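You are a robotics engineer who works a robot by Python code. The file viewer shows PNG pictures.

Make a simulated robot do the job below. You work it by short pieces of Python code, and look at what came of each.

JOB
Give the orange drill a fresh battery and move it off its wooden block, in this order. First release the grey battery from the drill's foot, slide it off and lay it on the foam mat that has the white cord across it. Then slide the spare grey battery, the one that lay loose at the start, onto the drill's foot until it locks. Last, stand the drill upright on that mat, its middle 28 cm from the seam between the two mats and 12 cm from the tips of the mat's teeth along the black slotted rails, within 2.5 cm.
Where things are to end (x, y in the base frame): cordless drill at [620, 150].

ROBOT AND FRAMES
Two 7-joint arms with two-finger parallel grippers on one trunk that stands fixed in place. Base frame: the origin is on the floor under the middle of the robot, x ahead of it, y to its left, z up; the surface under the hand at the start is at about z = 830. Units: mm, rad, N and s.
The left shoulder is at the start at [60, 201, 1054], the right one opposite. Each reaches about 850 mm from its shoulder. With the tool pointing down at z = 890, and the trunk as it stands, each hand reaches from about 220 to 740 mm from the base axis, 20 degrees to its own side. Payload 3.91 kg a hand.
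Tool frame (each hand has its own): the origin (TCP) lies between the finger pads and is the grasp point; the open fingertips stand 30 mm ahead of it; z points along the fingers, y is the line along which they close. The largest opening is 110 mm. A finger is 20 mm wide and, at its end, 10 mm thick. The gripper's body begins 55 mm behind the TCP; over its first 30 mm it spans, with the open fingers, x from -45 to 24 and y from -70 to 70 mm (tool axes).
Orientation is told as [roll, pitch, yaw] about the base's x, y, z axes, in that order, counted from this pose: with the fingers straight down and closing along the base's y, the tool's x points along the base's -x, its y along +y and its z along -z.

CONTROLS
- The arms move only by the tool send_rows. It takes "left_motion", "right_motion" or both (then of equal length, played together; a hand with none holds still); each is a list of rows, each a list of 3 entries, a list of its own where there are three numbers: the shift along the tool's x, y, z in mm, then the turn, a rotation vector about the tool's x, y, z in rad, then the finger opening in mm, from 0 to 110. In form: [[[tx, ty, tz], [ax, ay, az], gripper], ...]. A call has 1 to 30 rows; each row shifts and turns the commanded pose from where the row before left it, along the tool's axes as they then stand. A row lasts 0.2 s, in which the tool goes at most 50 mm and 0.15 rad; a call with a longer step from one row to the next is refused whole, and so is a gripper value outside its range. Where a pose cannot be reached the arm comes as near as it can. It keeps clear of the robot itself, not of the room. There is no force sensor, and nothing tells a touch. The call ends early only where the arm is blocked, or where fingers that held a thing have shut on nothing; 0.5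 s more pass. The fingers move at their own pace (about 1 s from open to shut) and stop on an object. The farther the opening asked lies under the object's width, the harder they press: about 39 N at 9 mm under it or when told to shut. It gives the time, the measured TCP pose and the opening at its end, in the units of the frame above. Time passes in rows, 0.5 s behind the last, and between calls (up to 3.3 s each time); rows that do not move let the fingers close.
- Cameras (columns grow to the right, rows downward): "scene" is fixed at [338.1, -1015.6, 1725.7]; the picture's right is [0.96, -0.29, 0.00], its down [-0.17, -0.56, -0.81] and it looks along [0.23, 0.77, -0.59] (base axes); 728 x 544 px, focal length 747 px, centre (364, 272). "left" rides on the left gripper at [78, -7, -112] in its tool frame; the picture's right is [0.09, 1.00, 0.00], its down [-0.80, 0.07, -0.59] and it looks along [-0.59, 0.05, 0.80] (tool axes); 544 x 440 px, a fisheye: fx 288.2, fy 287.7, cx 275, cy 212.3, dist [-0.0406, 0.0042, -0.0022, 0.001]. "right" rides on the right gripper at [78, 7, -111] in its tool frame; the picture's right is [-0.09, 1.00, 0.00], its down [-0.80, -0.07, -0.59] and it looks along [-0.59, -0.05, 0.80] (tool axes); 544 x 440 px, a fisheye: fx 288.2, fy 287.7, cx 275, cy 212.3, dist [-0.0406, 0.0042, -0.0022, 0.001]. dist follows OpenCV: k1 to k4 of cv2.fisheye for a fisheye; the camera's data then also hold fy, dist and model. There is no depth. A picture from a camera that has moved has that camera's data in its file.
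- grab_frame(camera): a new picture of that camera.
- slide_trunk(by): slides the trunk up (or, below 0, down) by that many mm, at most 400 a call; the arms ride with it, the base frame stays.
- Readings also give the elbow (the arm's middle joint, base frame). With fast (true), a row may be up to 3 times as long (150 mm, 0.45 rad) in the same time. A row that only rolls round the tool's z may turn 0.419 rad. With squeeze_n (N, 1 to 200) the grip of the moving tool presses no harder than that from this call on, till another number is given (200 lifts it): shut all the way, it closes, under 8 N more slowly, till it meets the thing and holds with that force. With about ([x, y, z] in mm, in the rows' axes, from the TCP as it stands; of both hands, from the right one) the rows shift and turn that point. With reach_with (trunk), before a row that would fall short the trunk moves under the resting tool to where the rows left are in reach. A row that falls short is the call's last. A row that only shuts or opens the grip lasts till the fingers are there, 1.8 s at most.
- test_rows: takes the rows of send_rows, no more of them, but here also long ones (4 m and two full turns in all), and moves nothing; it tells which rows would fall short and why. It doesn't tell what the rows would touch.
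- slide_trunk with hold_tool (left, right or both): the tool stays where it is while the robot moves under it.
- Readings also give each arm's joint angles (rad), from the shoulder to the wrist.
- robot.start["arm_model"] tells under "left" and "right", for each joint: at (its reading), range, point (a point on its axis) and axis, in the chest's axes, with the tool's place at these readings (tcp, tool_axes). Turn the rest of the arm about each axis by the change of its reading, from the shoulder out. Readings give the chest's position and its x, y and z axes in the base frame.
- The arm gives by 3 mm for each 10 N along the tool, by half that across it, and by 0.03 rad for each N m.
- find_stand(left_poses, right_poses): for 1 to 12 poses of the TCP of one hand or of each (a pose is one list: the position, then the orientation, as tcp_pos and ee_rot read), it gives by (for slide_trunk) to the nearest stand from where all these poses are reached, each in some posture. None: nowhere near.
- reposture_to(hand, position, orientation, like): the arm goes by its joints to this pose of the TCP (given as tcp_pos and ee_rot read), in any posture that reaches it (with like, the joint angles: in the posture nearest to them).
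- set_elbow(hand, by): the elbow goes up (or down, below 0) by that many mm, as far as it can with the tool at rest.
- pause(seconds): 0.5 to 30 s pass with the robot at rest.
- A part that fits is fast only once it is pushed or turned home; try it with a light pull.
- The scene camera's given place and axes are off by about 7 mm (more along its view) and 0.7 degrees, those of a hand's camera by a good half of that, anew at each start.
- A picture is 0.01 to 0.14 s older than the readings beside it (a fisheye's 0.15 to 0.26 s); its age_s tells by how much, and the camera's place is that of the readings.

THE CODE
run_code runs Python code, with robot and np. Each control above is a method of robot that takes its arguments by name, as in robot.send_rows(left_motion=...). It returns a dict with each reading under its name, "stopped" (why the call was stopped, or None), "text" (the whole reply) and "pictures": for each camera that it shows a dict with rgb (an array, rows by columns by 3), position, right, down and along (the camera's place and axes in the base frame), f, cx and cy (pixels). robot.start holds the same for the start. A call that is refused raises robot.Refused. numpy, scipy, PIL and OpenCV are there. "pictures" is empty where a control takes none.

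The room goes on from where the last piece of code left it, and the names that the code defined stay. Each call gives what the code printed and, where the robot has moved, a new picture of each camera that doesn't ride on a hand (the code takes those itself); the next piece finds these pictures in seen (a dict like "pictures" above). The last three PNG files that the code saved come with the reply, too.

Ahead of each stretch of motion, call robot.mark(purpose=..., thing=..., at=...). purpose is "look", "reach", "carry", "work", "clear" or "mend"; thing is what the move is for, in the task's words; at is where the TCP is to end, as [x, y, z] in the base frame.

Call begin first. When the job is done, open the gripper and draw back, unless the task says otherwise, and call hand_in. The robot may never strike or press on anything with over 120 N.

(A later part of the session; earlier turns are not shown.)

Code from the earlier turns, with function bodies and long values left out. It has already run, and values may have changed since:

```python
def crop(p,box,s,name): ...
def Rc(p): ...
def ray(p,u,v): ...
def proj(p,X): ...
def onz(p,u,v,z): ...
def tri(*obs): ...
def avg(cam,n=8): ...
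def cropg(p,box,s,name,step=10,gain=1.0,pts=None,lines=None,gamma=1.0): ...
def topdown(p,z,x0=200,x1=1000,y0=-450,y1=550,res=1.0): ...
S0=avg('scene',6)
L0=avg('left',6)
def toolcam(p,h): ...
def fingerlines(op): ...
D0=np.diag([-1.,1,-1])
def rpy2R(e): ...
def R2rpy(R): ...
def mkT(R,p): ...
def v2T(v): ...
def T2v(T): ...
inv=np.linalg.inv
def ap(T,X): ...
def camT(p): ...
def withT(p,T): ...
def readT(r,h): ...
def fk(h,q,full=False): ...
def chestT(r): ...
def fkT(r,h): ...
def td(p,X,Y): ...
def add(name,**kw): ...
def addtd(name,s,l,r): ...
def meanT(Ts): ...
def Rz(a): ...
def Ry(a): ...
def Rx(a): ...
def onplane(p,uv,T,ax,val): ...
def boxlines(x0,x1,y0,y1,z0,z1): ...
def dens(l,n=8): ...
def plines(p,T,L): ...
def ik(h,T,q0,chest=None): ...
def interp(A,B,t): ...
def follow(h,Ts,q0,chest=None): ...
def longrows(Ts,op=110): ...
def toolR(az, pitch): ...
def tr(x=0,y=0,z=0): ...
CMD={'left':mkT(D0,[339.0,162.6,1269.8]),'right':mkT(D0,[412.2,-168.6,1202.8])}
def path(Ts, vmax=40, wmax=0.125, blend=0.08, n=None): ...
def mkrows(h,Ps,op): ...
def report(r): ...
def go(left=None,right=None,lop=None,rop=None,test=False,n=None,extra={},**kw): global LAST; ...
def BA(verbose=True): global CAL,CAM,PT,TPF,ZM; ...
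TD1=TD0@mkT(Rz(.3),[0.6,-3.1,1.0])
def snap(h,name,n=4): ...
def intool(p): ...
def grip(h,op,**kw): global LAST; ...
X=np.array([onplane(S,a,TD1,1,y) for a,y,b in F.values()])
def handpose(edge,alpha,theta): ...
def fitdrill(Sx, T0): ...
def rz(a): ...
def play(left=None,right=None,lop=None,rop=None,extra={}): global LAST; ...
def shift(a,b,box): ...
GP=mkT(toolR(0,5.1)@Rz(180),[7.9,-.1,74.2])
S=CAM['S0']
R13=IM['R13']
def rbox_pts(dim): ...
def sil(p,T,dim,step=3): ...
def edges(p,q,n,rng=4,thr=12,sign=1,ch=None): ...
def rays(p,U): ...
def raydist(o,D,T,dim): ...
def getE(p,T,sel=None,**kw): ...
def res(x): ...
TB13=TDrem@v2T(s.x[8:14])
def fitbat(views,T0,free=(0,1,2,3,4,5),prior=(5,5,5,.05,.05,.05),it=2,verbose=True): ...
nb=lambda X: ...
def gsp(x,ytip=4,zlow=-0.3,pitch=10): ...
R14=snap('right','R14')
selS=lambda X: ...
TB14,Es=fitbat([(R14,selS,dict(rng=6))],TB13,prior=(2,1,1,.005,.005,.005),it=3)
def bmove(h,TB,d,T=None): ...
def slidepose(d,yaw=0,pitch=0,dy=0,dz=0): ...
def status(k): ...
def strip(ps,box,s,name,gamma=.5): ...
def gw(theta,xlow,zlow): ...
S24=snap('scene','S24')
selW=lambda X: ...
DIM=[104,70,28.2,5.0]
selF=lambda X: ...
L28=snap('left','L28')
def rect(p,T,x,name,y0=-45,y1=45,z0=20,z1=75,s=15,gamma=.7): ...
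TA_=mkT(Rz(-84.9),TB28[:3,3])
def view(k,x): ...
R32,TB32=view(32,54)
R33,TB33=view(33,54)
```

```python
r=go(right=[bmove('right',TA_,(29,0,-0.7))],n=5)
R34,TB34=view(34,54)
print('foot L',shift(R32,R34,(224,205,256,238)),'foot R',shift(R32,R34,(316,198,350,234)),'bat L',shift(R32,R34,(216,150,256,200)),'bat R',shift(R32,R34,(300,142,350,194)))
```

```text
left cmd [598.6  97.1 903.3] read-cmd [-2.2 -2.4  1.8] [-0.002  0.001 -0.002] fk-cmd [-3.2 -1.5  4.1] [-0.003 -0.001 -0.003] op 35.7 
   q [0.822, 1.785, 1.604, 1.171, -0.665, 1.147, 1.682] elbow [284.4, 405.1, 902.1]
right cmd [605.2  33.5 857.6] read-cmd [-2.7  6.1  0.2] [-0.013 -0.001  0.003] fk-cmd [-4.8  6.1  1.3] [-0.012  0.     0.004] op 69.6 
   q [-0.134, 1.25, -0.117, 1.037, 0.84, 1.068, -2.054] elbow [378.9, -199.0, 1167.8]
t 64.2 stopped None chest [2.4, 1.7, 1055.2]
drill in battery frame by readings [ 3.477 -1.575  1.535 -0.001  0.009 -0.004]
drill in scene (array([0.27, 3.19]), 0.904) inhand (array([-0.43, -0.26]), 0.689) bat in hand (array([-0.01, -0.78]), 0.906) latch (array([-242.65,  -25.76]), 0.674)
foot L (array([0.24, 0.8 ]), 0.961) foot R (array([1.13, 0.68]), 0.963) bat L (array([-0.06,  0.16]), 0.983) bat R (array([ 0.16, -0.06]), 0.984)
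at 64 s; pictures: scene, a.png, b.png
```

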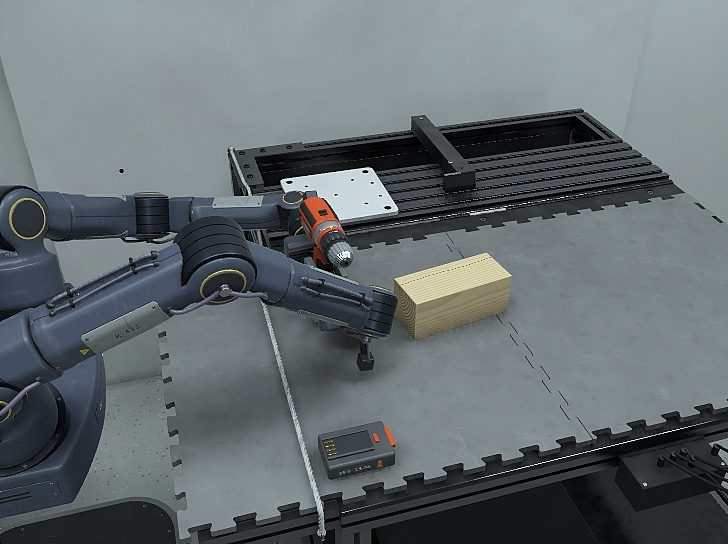

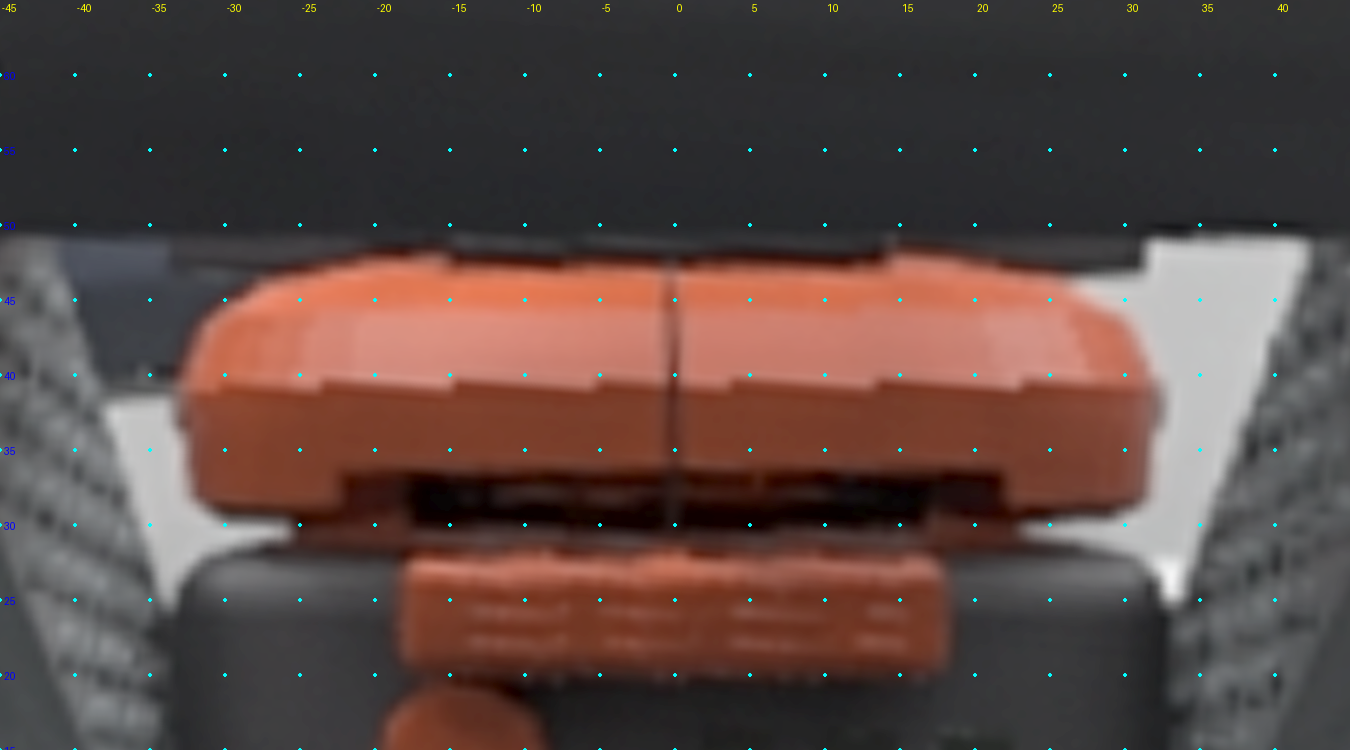

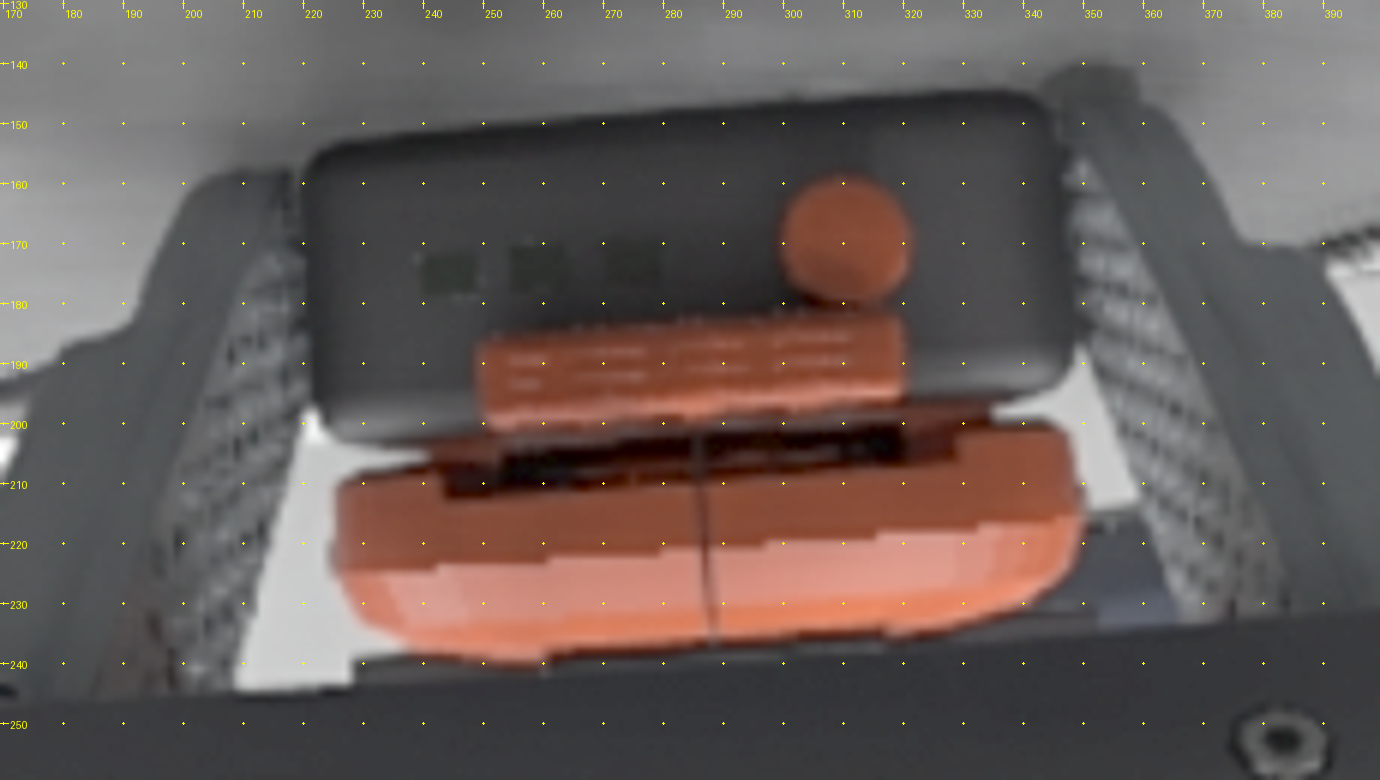

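```python
Tpark=mkT(toolR(85,58),[570,-90,975])
robot.mark(purpose='clear',thing='spare grey battery',at=Tpark[:3,3].tolist())
C=bmove('right',TA_,(-6.5,0,0.5))
r=play(right=[C,C],rop=[0,90])
r=go(right=[bmove('right',TA_,(40,0,20)),Tpark],rop=np.linspace(94,110,7),n=7,blend=.15)
R35=snap('right','R35'); S35=snap('scene','S35'); L35=snap('left','L35')
print('inhand',shift(L28,L35,(185,50,365,150)))
TD35=L35['tool']['left']@inv(GP); print(TD35[:3,3],R2rpy(TD35[:3,:3]@D0))
print('seam',[onz(S,*td(S0,*uv),830.2)[:2] for uv in[(897,790),(916,830),(897,1110),(916,1150)]],[onz(S,*uv,830.2)[:2] for uv in[(449.5,237.5),(449.3,247.5)]])
print('teeth tips',[onz(S,*td(S0,*uv),830.2)[:2] for uv in[(470,383),(551,383.5),(631,384)]],[onz(CAM['L0'],*td(L0,*uv),830.2)[:2] for uv in[(470,366),(552,366.5),(633,367)]])
cropg(S35,(260,180,400,340),7,'a.png',gamma=.7,lines=[sil(S,TD35,DIM)[0]]); cropg(R35,(0,0,544,440),2.2,'b.png',step=50,gamma=.7)
```

```text
left cmd [598.6  97.1 903.3] read-cmd [-0.4  0.9  0.4] [-0.007  0.001  0.   ] fk-cmd [-2.5  1.2  3.6] [-0.009  0.001  0.   ] op 35.7 
   q [0.826, 1.787, 1.607, 1.166, -0.661, 1.152, 1.679] elbow [285.1, 405.1, 903.1]
right cmd [604.6  40.  858.1] read-cmd [-1.5  1.4 -0.3] [-0.002  0.004  0.004] fk-cmd [-3.9  1.2  2.4] [-0.004  0.005  0.005] op 89.4 
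   q [-0.133, 1.253, -0.112, 1.03, 0.841, 1.075, -2.049] elbow [379.5, -196.8, 1167.6]
t 65.1 stopped None chest [2.5, 1.3, 1055.1]
left cmd [598.6  97.1 903.3] read-cmd [-0.3  1.2  0.6] [-0.003  0.001  0.002] fk-cmd [-1.1  1.1  2.3] [-0.003 -0.001  0.002] op 35.7 
   q [0.826, 1.782, 1.606, 1.168, -0.663, 1.15, 1.682] elbow [285.1, 405.1, 903.1]
right cmd [570. -90. 975.] read-cmd [-1.4 -0.1 -1.1] [ 0.002  0.005 -0.002] fk-cmd [-2.9  0.6  0.8] [ 0.003  0.003 -0.002] op 107.4 
   q [-0.318, 0.777, -0.407, 1.363, 0.569, 1.063, -1.749] elbow [284.6, -217.1, 1304.5]
t 66.9 stopped None chest [3.5, 0.5, 1052.7]
inhand (array([0.14, 0.08]), 0.99)
[597.484 106.32  830.362] [-0.002 -0.003 -1.482]
seam [array([892.263, -38.7  ]), array([906.875, -69.668]), array([ 892.046, -286.92 ]), array([ 906.615, -317.72 ])] [array([907.88, 249.71]), array([892.883, 213.184])]
teeth tips [array([562.633, 275.541]), array([625.148, 275.833]), array([686.922, 276.117])] [array([561.883, 275.456]), array([624.882, 275.387]), array([687.107, 275.313])]
at 67 s; pictures: scene, a.png, b.png
```

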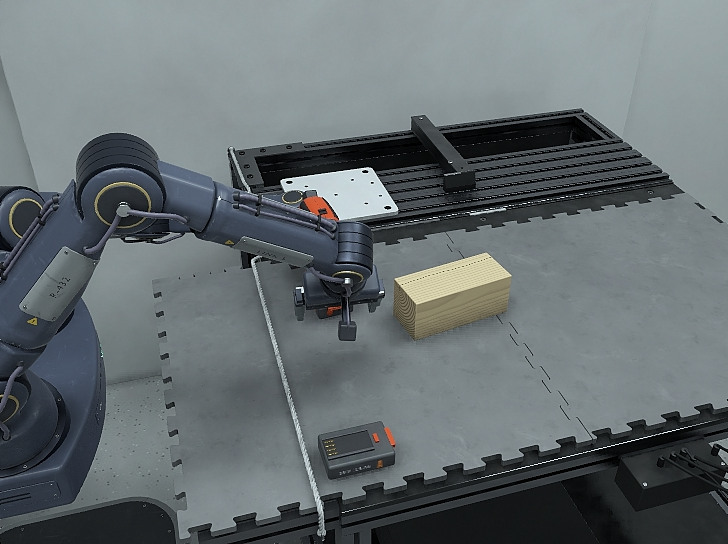

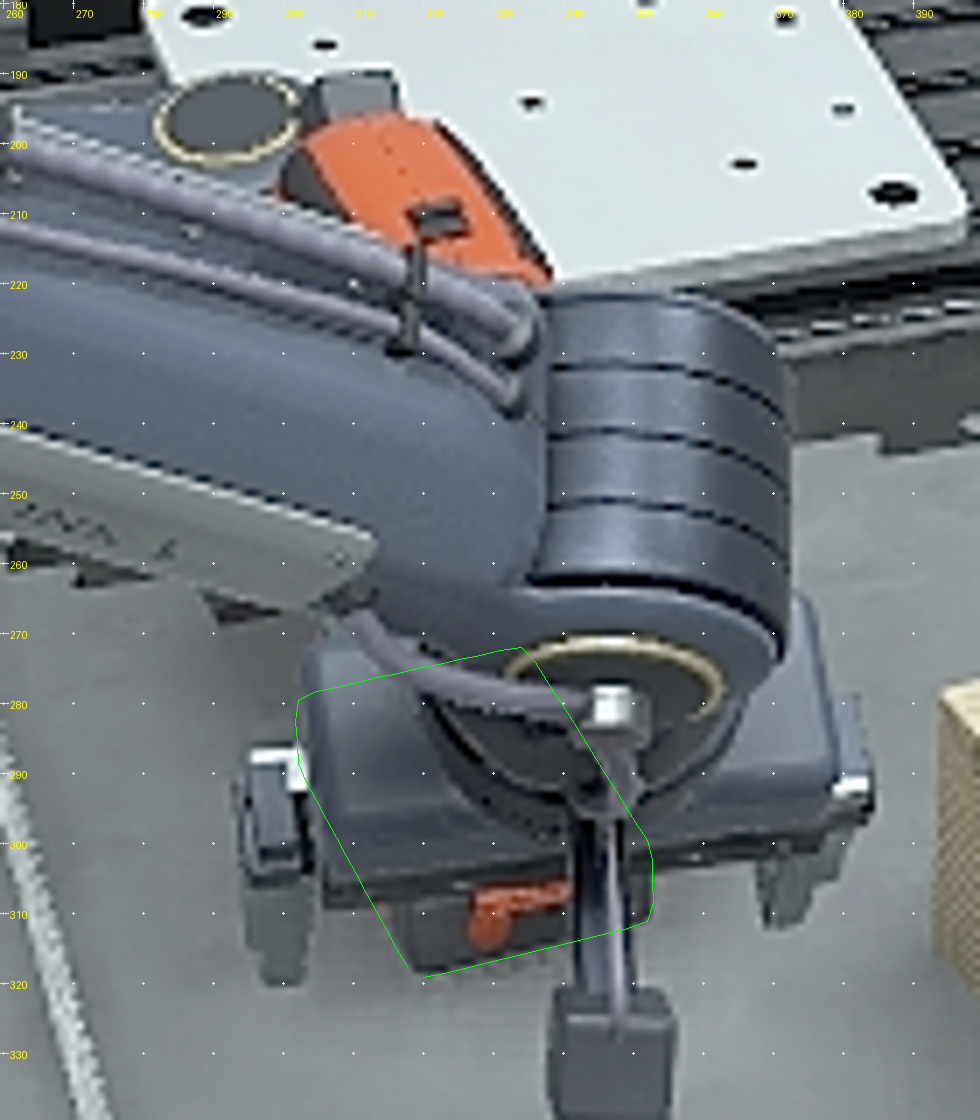

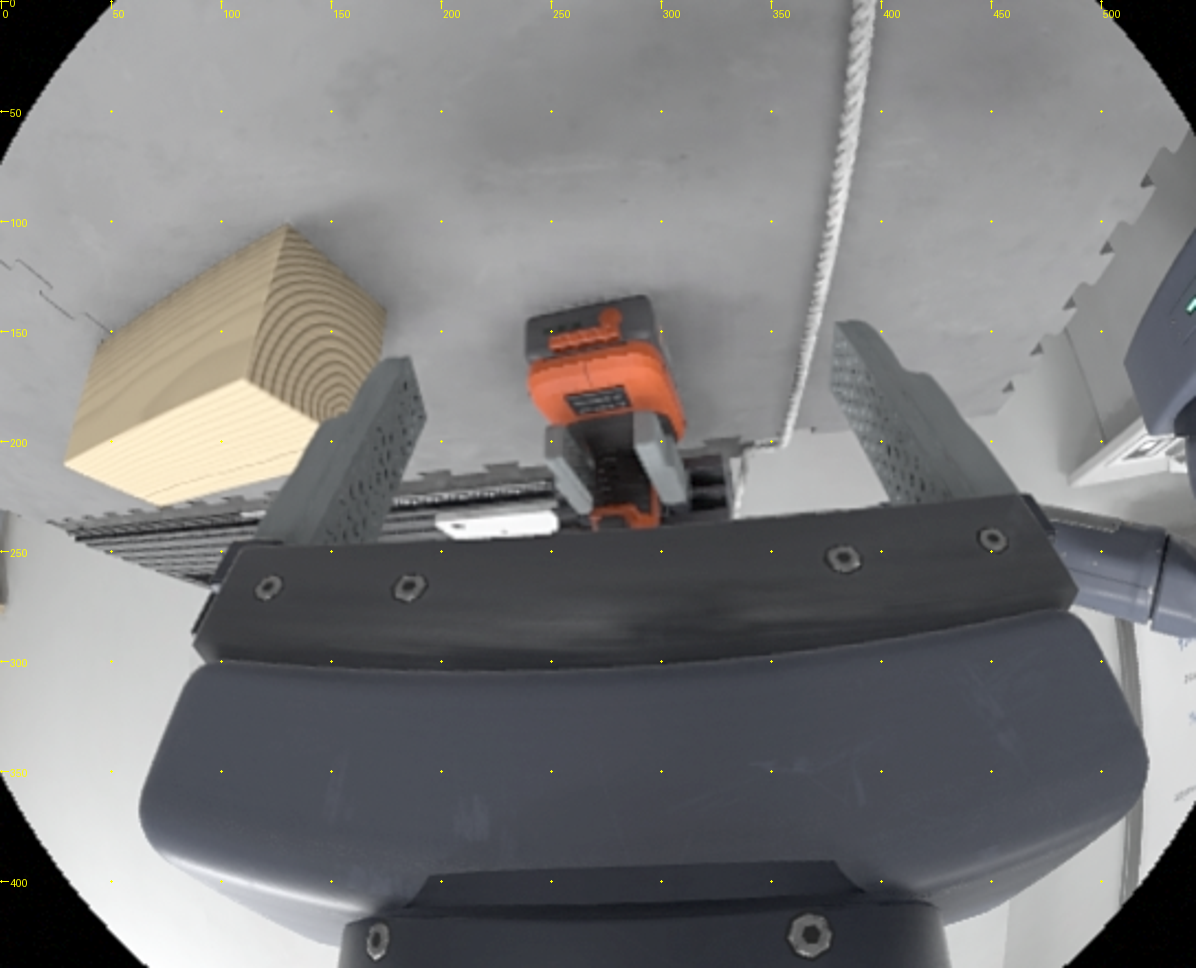

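```python
TDend=mkT(Rz(-62),[620.5,152.5,830])@tr(x=-5)
robot.mark(purpose='carry',thing='orange drill',at=(TDend@GP)[:3,3].tolist())
Tpark=mkT(toolR(60,60),[440,-190,1000])
print(proj(S,ap(Tpark,[[0,0,-205],[0,-70,-50]])))
r=go(left=[tr(2,4,16)@CMD['left'],tr(-1,-3,14)@TDend@GP,tr(z=-1.6)@TDend@GP],right=[Tpark],n=11,vmax=14,blend=.1)
R36=snap('right','R36'); S36=snap('scene','S36'); L36=snap('left','L36')
print('inhand',shift(L28,L36,(185,50,365,150)))
TD36=L36['tool']['left']@inv(GP); print(TD36[:3,3],R2rpy(TD36[:3,:3]@D0))
cropg(S36,(260,160,400,320),7,'a.png',gamma=.7,lines=[sil(S,TD36,DIM)[0]],pts=proj(S,ap(TD36,X))); cropg(R36,(200,130,360,250),8,'b.png',gamma=.7)
```

```text
[[227.656 290.076]
 [307.801 342.979]]
left cmd [621.8 149.9 902.6] read-cmd [-0.9  1.8  0.3] [-0.004 -0.    -0.004] fk-cmd [-3.  -0.3  3.4] [-0.003 -0.002 -0.004] op 35.7 
   q [1.018, 1.77, 1.571, 1.395, -0.757, 0.737, 1.808] elbow [231.3, 444.8, 892.2]
right cmd [ 440. -190. 1000.] read-cmd [-1.  -0.5  1.1] [-0.001 -0.002 -0.001] fk-cmd [-3.1 -1.   1.8] [-0.002 -0.002  0.001] op 107.4 
   q [-0.452, 0.269, -0.632, 1.981, 0.452, 0.75, -1.543] elbow [139.8, -276.4, 1375.8]
t 69.5 stopped None chest [1.6, -0.4, 1053.9]
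inhand (array([-0.06,  0.01]), 0.957)
[616.737 158.71  829.409] [-0.002 -0.002 -1.085]
at 69 s; pictures: scene, a.png, b.png
```

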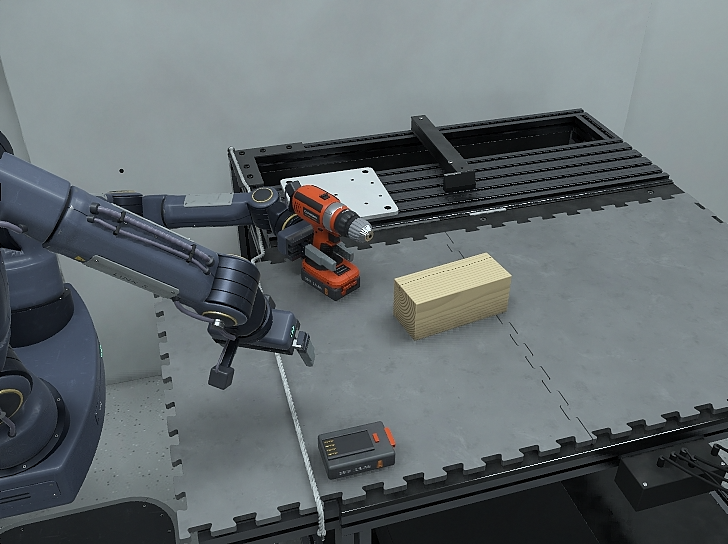

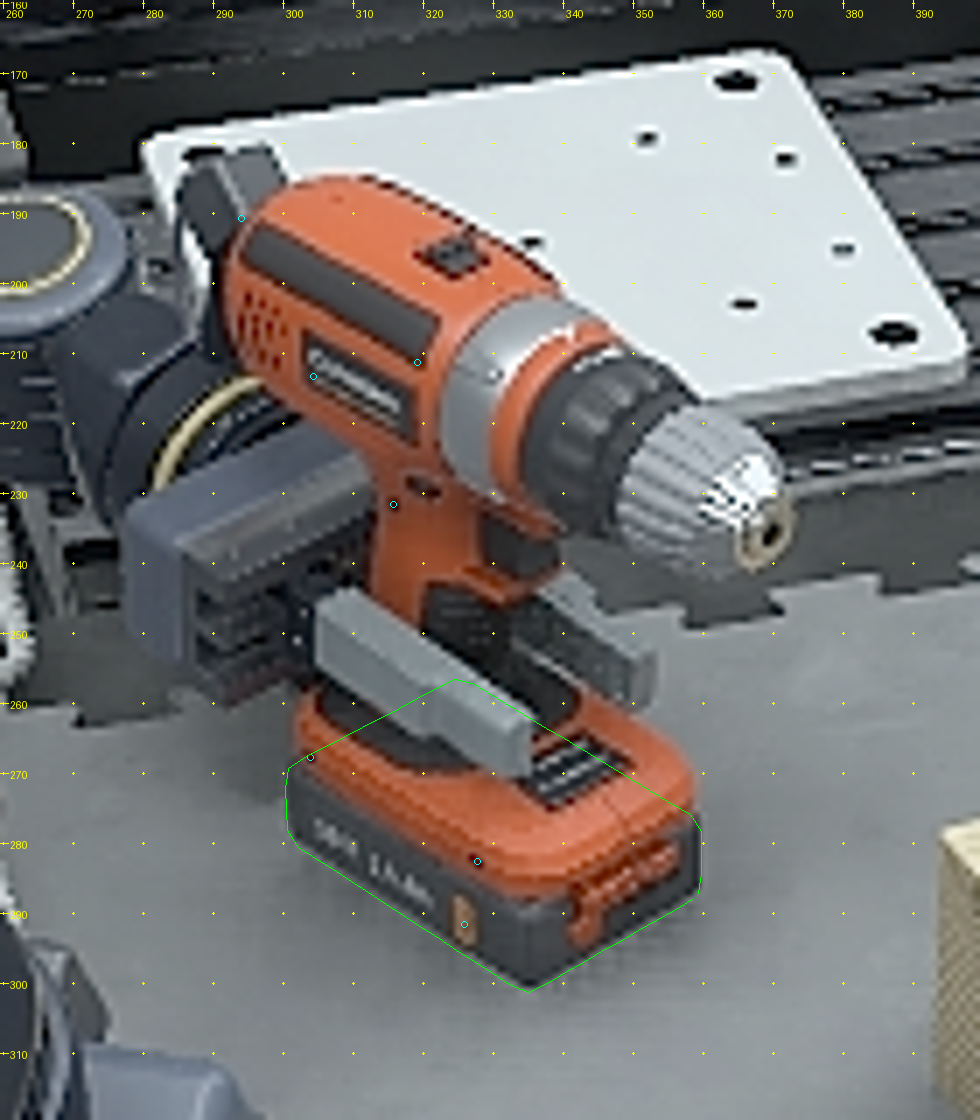

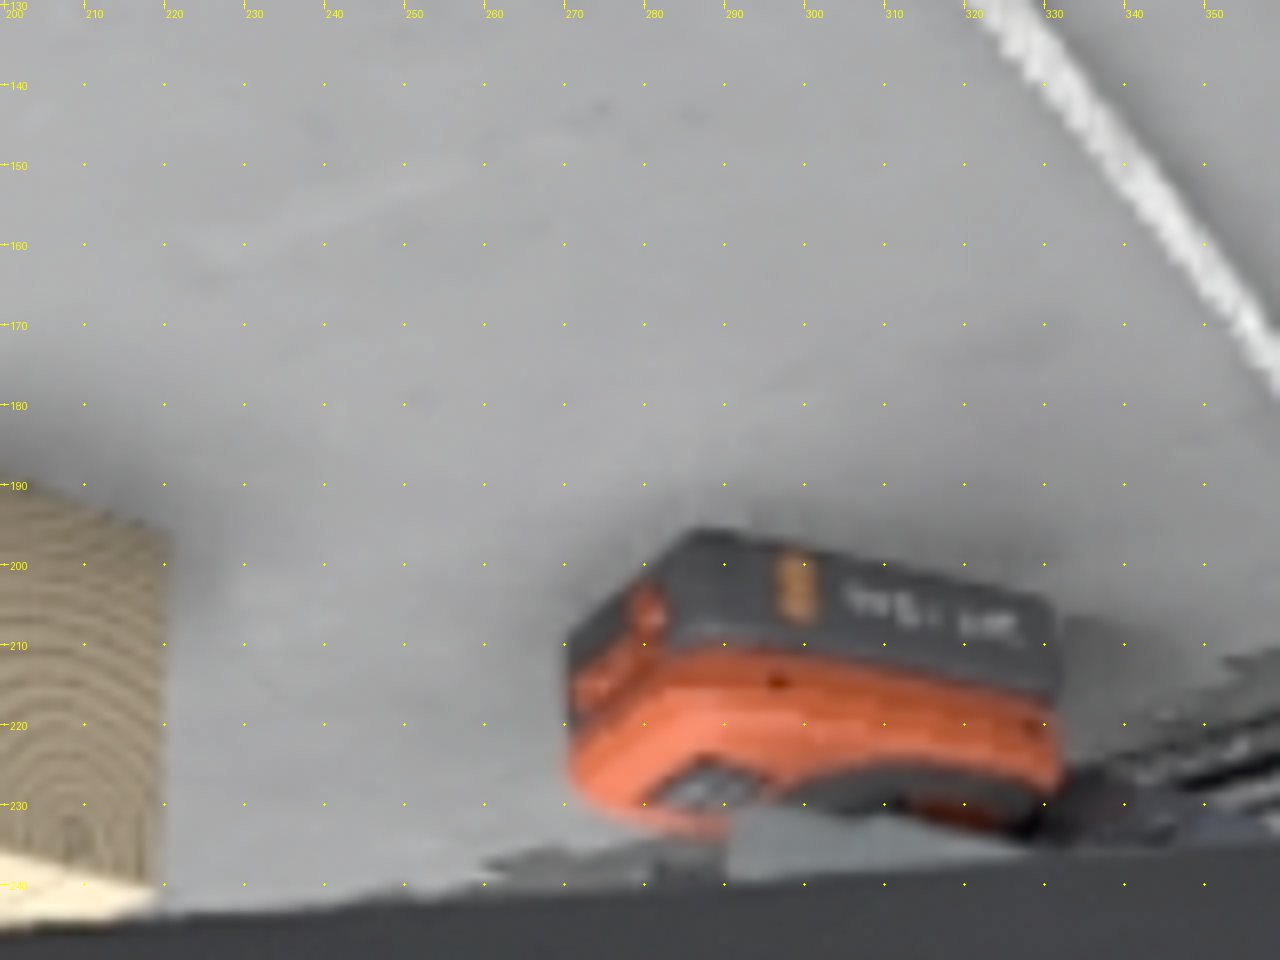

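```python
selB=lambda X:X[:,2]<20
for p,T0,uvs in ((R36,TD36,[(296.7,214.6),(328.3,220.5)]),(R13,TB13,[(239,195.6),(349.5,187.6)]),(R14,TB14,[(226.2,226.3),(350.8,217.5)]),(withT(S36,CAL['scene']),TD36,[(327.3,282.3),(304,267.5)]),(S,TD1,[(470.3,273.5),(430.3,270)])):
    T,Es=fitbat([(p,selB,dict(rng=3,thr=5))],T0,prior=(2,2,1,.004,.004,.01),verbose=False)
    print([onplane(p,uv,T,1,-36).round(1) for uv in uvs],T[:3,3].round(1))
```

```text
[array([ 34.1, -36. ,  37.6]), array([-35.6, -36. ,  38.7])] [619.9 161.1 829.9]
[array([ 34.4, -36. ,  38.9]), array([-36.4, -36. ,  39.1])] [579.7 -58.8 975.6]
[array([ 34.6, -36. ,  39.3]), array([-36.4, -36. ,  39.3])] [582.2 -56.4 976.9]
[array([ 33.2, -36. ,  38.2]), array([-35.4, -36. ,  38.2])] [617.4 160.3 829.9]
[array([ 33.8, -36. ,  39.1]), array([-36. , -36. ,  38.7])] [805.6   2.2 914.8]
at 69 s; pictures: none, as the robot has not moved
```

```python
Tout=tr(z=70)@CMD['left']@tr(z=-165)
robot.mark(purpose='clear',thing='orange drill',at=Tout[:3,3].tolist())
r=grip('left',60)
r=go(left=[CMD['left']@tr(z=-120),Tout],vmax=30,n=9,lop=np.linspace(66,100,9),blend=.1)
R37=snap('right','R37'); S37=snap('scene','S37'); L37=snap('left','L37')
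T,Es=fitbat([(S37,selB,dict(rng=3,thr=5)),(R37,selB,dict(rng=3,thr=5))],TD36,prior=(2,2,1,.004,.004,.01))
print('foot centre',T[:3,3],'middle of outline',ap(T,[15,0,0]),'up',T[:3,2])
print('block',shift(S0,S37,(392,296,440,342)),'old battery',shift(S24,S37,(316,420,398,480)))
cropg(S37,(250,160,530,490),4,'a.png',gamma=.8,step=50); cropg(L37,(0,0,544,440),2,'b.png',gamma=.7,step=50)
```

```text
left cmd [621.8 149.9 902.6] read-cmd [-0.5  1.8  0.1] [ 0.005 -0.001 -0.002] fk-cmd [-2.7 -0.4  2.7] [ 0.005 -0.002 -0.003] op 59.3 
   q [1.016, 1.766, 1.567, 1.393, -0.759, 0.735, 1.808] elbow [233.9, 444.6, 897.2]
right cmd [ 440. -190. 1000.] read-cmd [-1.1  0.5 -0.6] [-0.004  0.     0.002] fk-cmd [-2.9 -1.6  1.5] [-0.002 -0.002  0.001] op 107.4 
   q [-0.45, 0.272, -0.632, 1.979, 0.454, 0.75, -1.546] elbow [142.5, -278.5, 1371.8]
t 70.2 stopped None chest [1.1, -0.5, 1053.9]
left cmd [544.6 295.  987.3] read-cmd [-1.4  1.3 -0.2] [ 0.005 -0.001  0.001] fk-cmd [-2.6  0.9  1.9] [ 0.005 -0.001  0.   ] op 99.7 
   q [1.325, 1.576, 1.74, 1.504, -0.623, 1.016, 1.887] elbow [141.0, 508.8, 941.5]
right cmd [ 440. -190. 1000.] read-cmd [-1.   0.7 -0.5] [-0.004  0.     0.002] fk-cmd [-1.5 -0.3  1.2] [-0.003 -0.001  0.003] op 107.4 
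   q [-0.447, 0.276, -0.63, 1.979, 0.457, 0.749, -1.55] elbow [143.6, -274.8, 1374.0]
t 72.7 stopped None chest [2.4, 0.5, 1054.8]
fit [0.043 0.658 1.239 0.    0.    0.   ] rms px 0.2185293291267948 [29, 29]
foot centre [617.341 158.983 830.647] middle of outline [624.346 145.719 830.674] up [0.001 0.003 1.   ]
block (array([-0.  , -0.07]), 0.971) old battery (array([-0.03,  0.1 ]), 0.678)
at 73 s; pictures: scene, a.png, b.png
```

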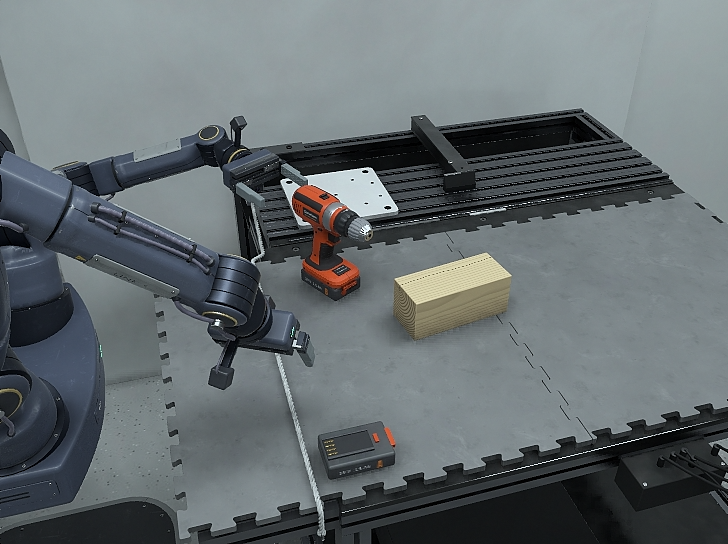

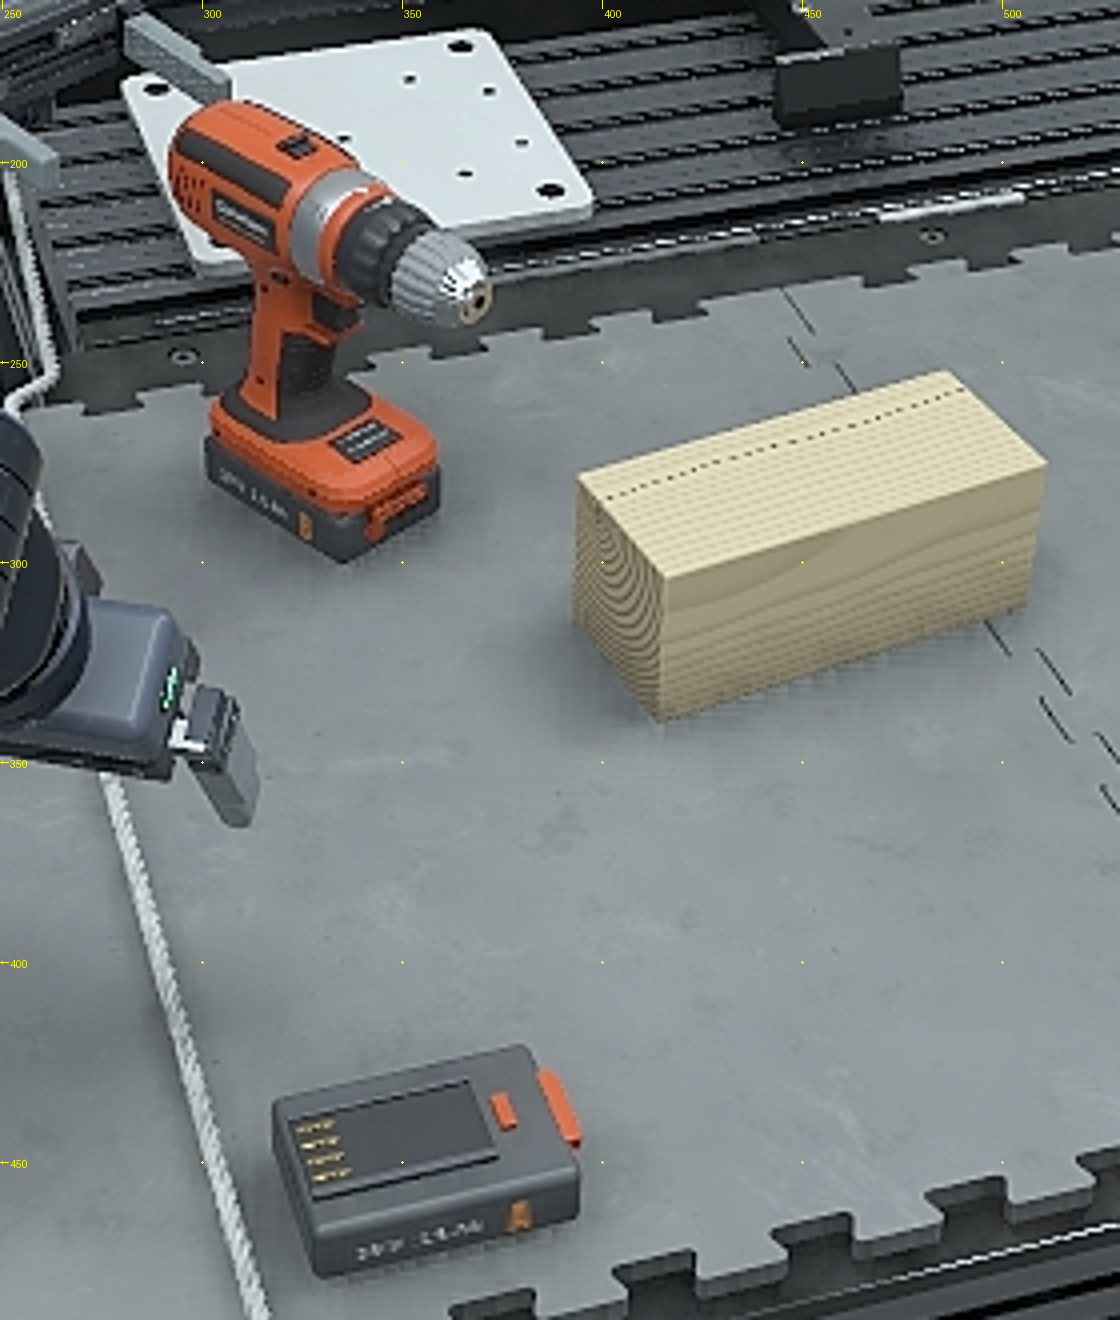

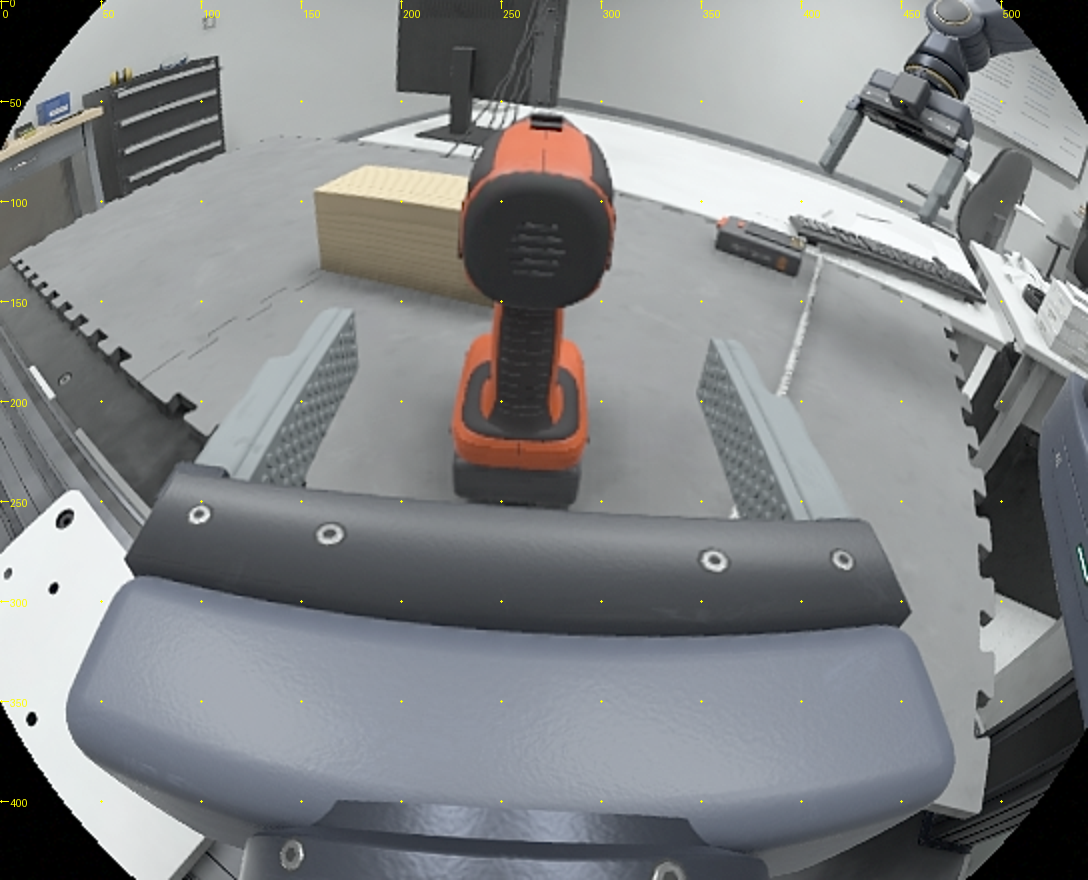

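Request:
hand_in()

```text
Handed in.
```

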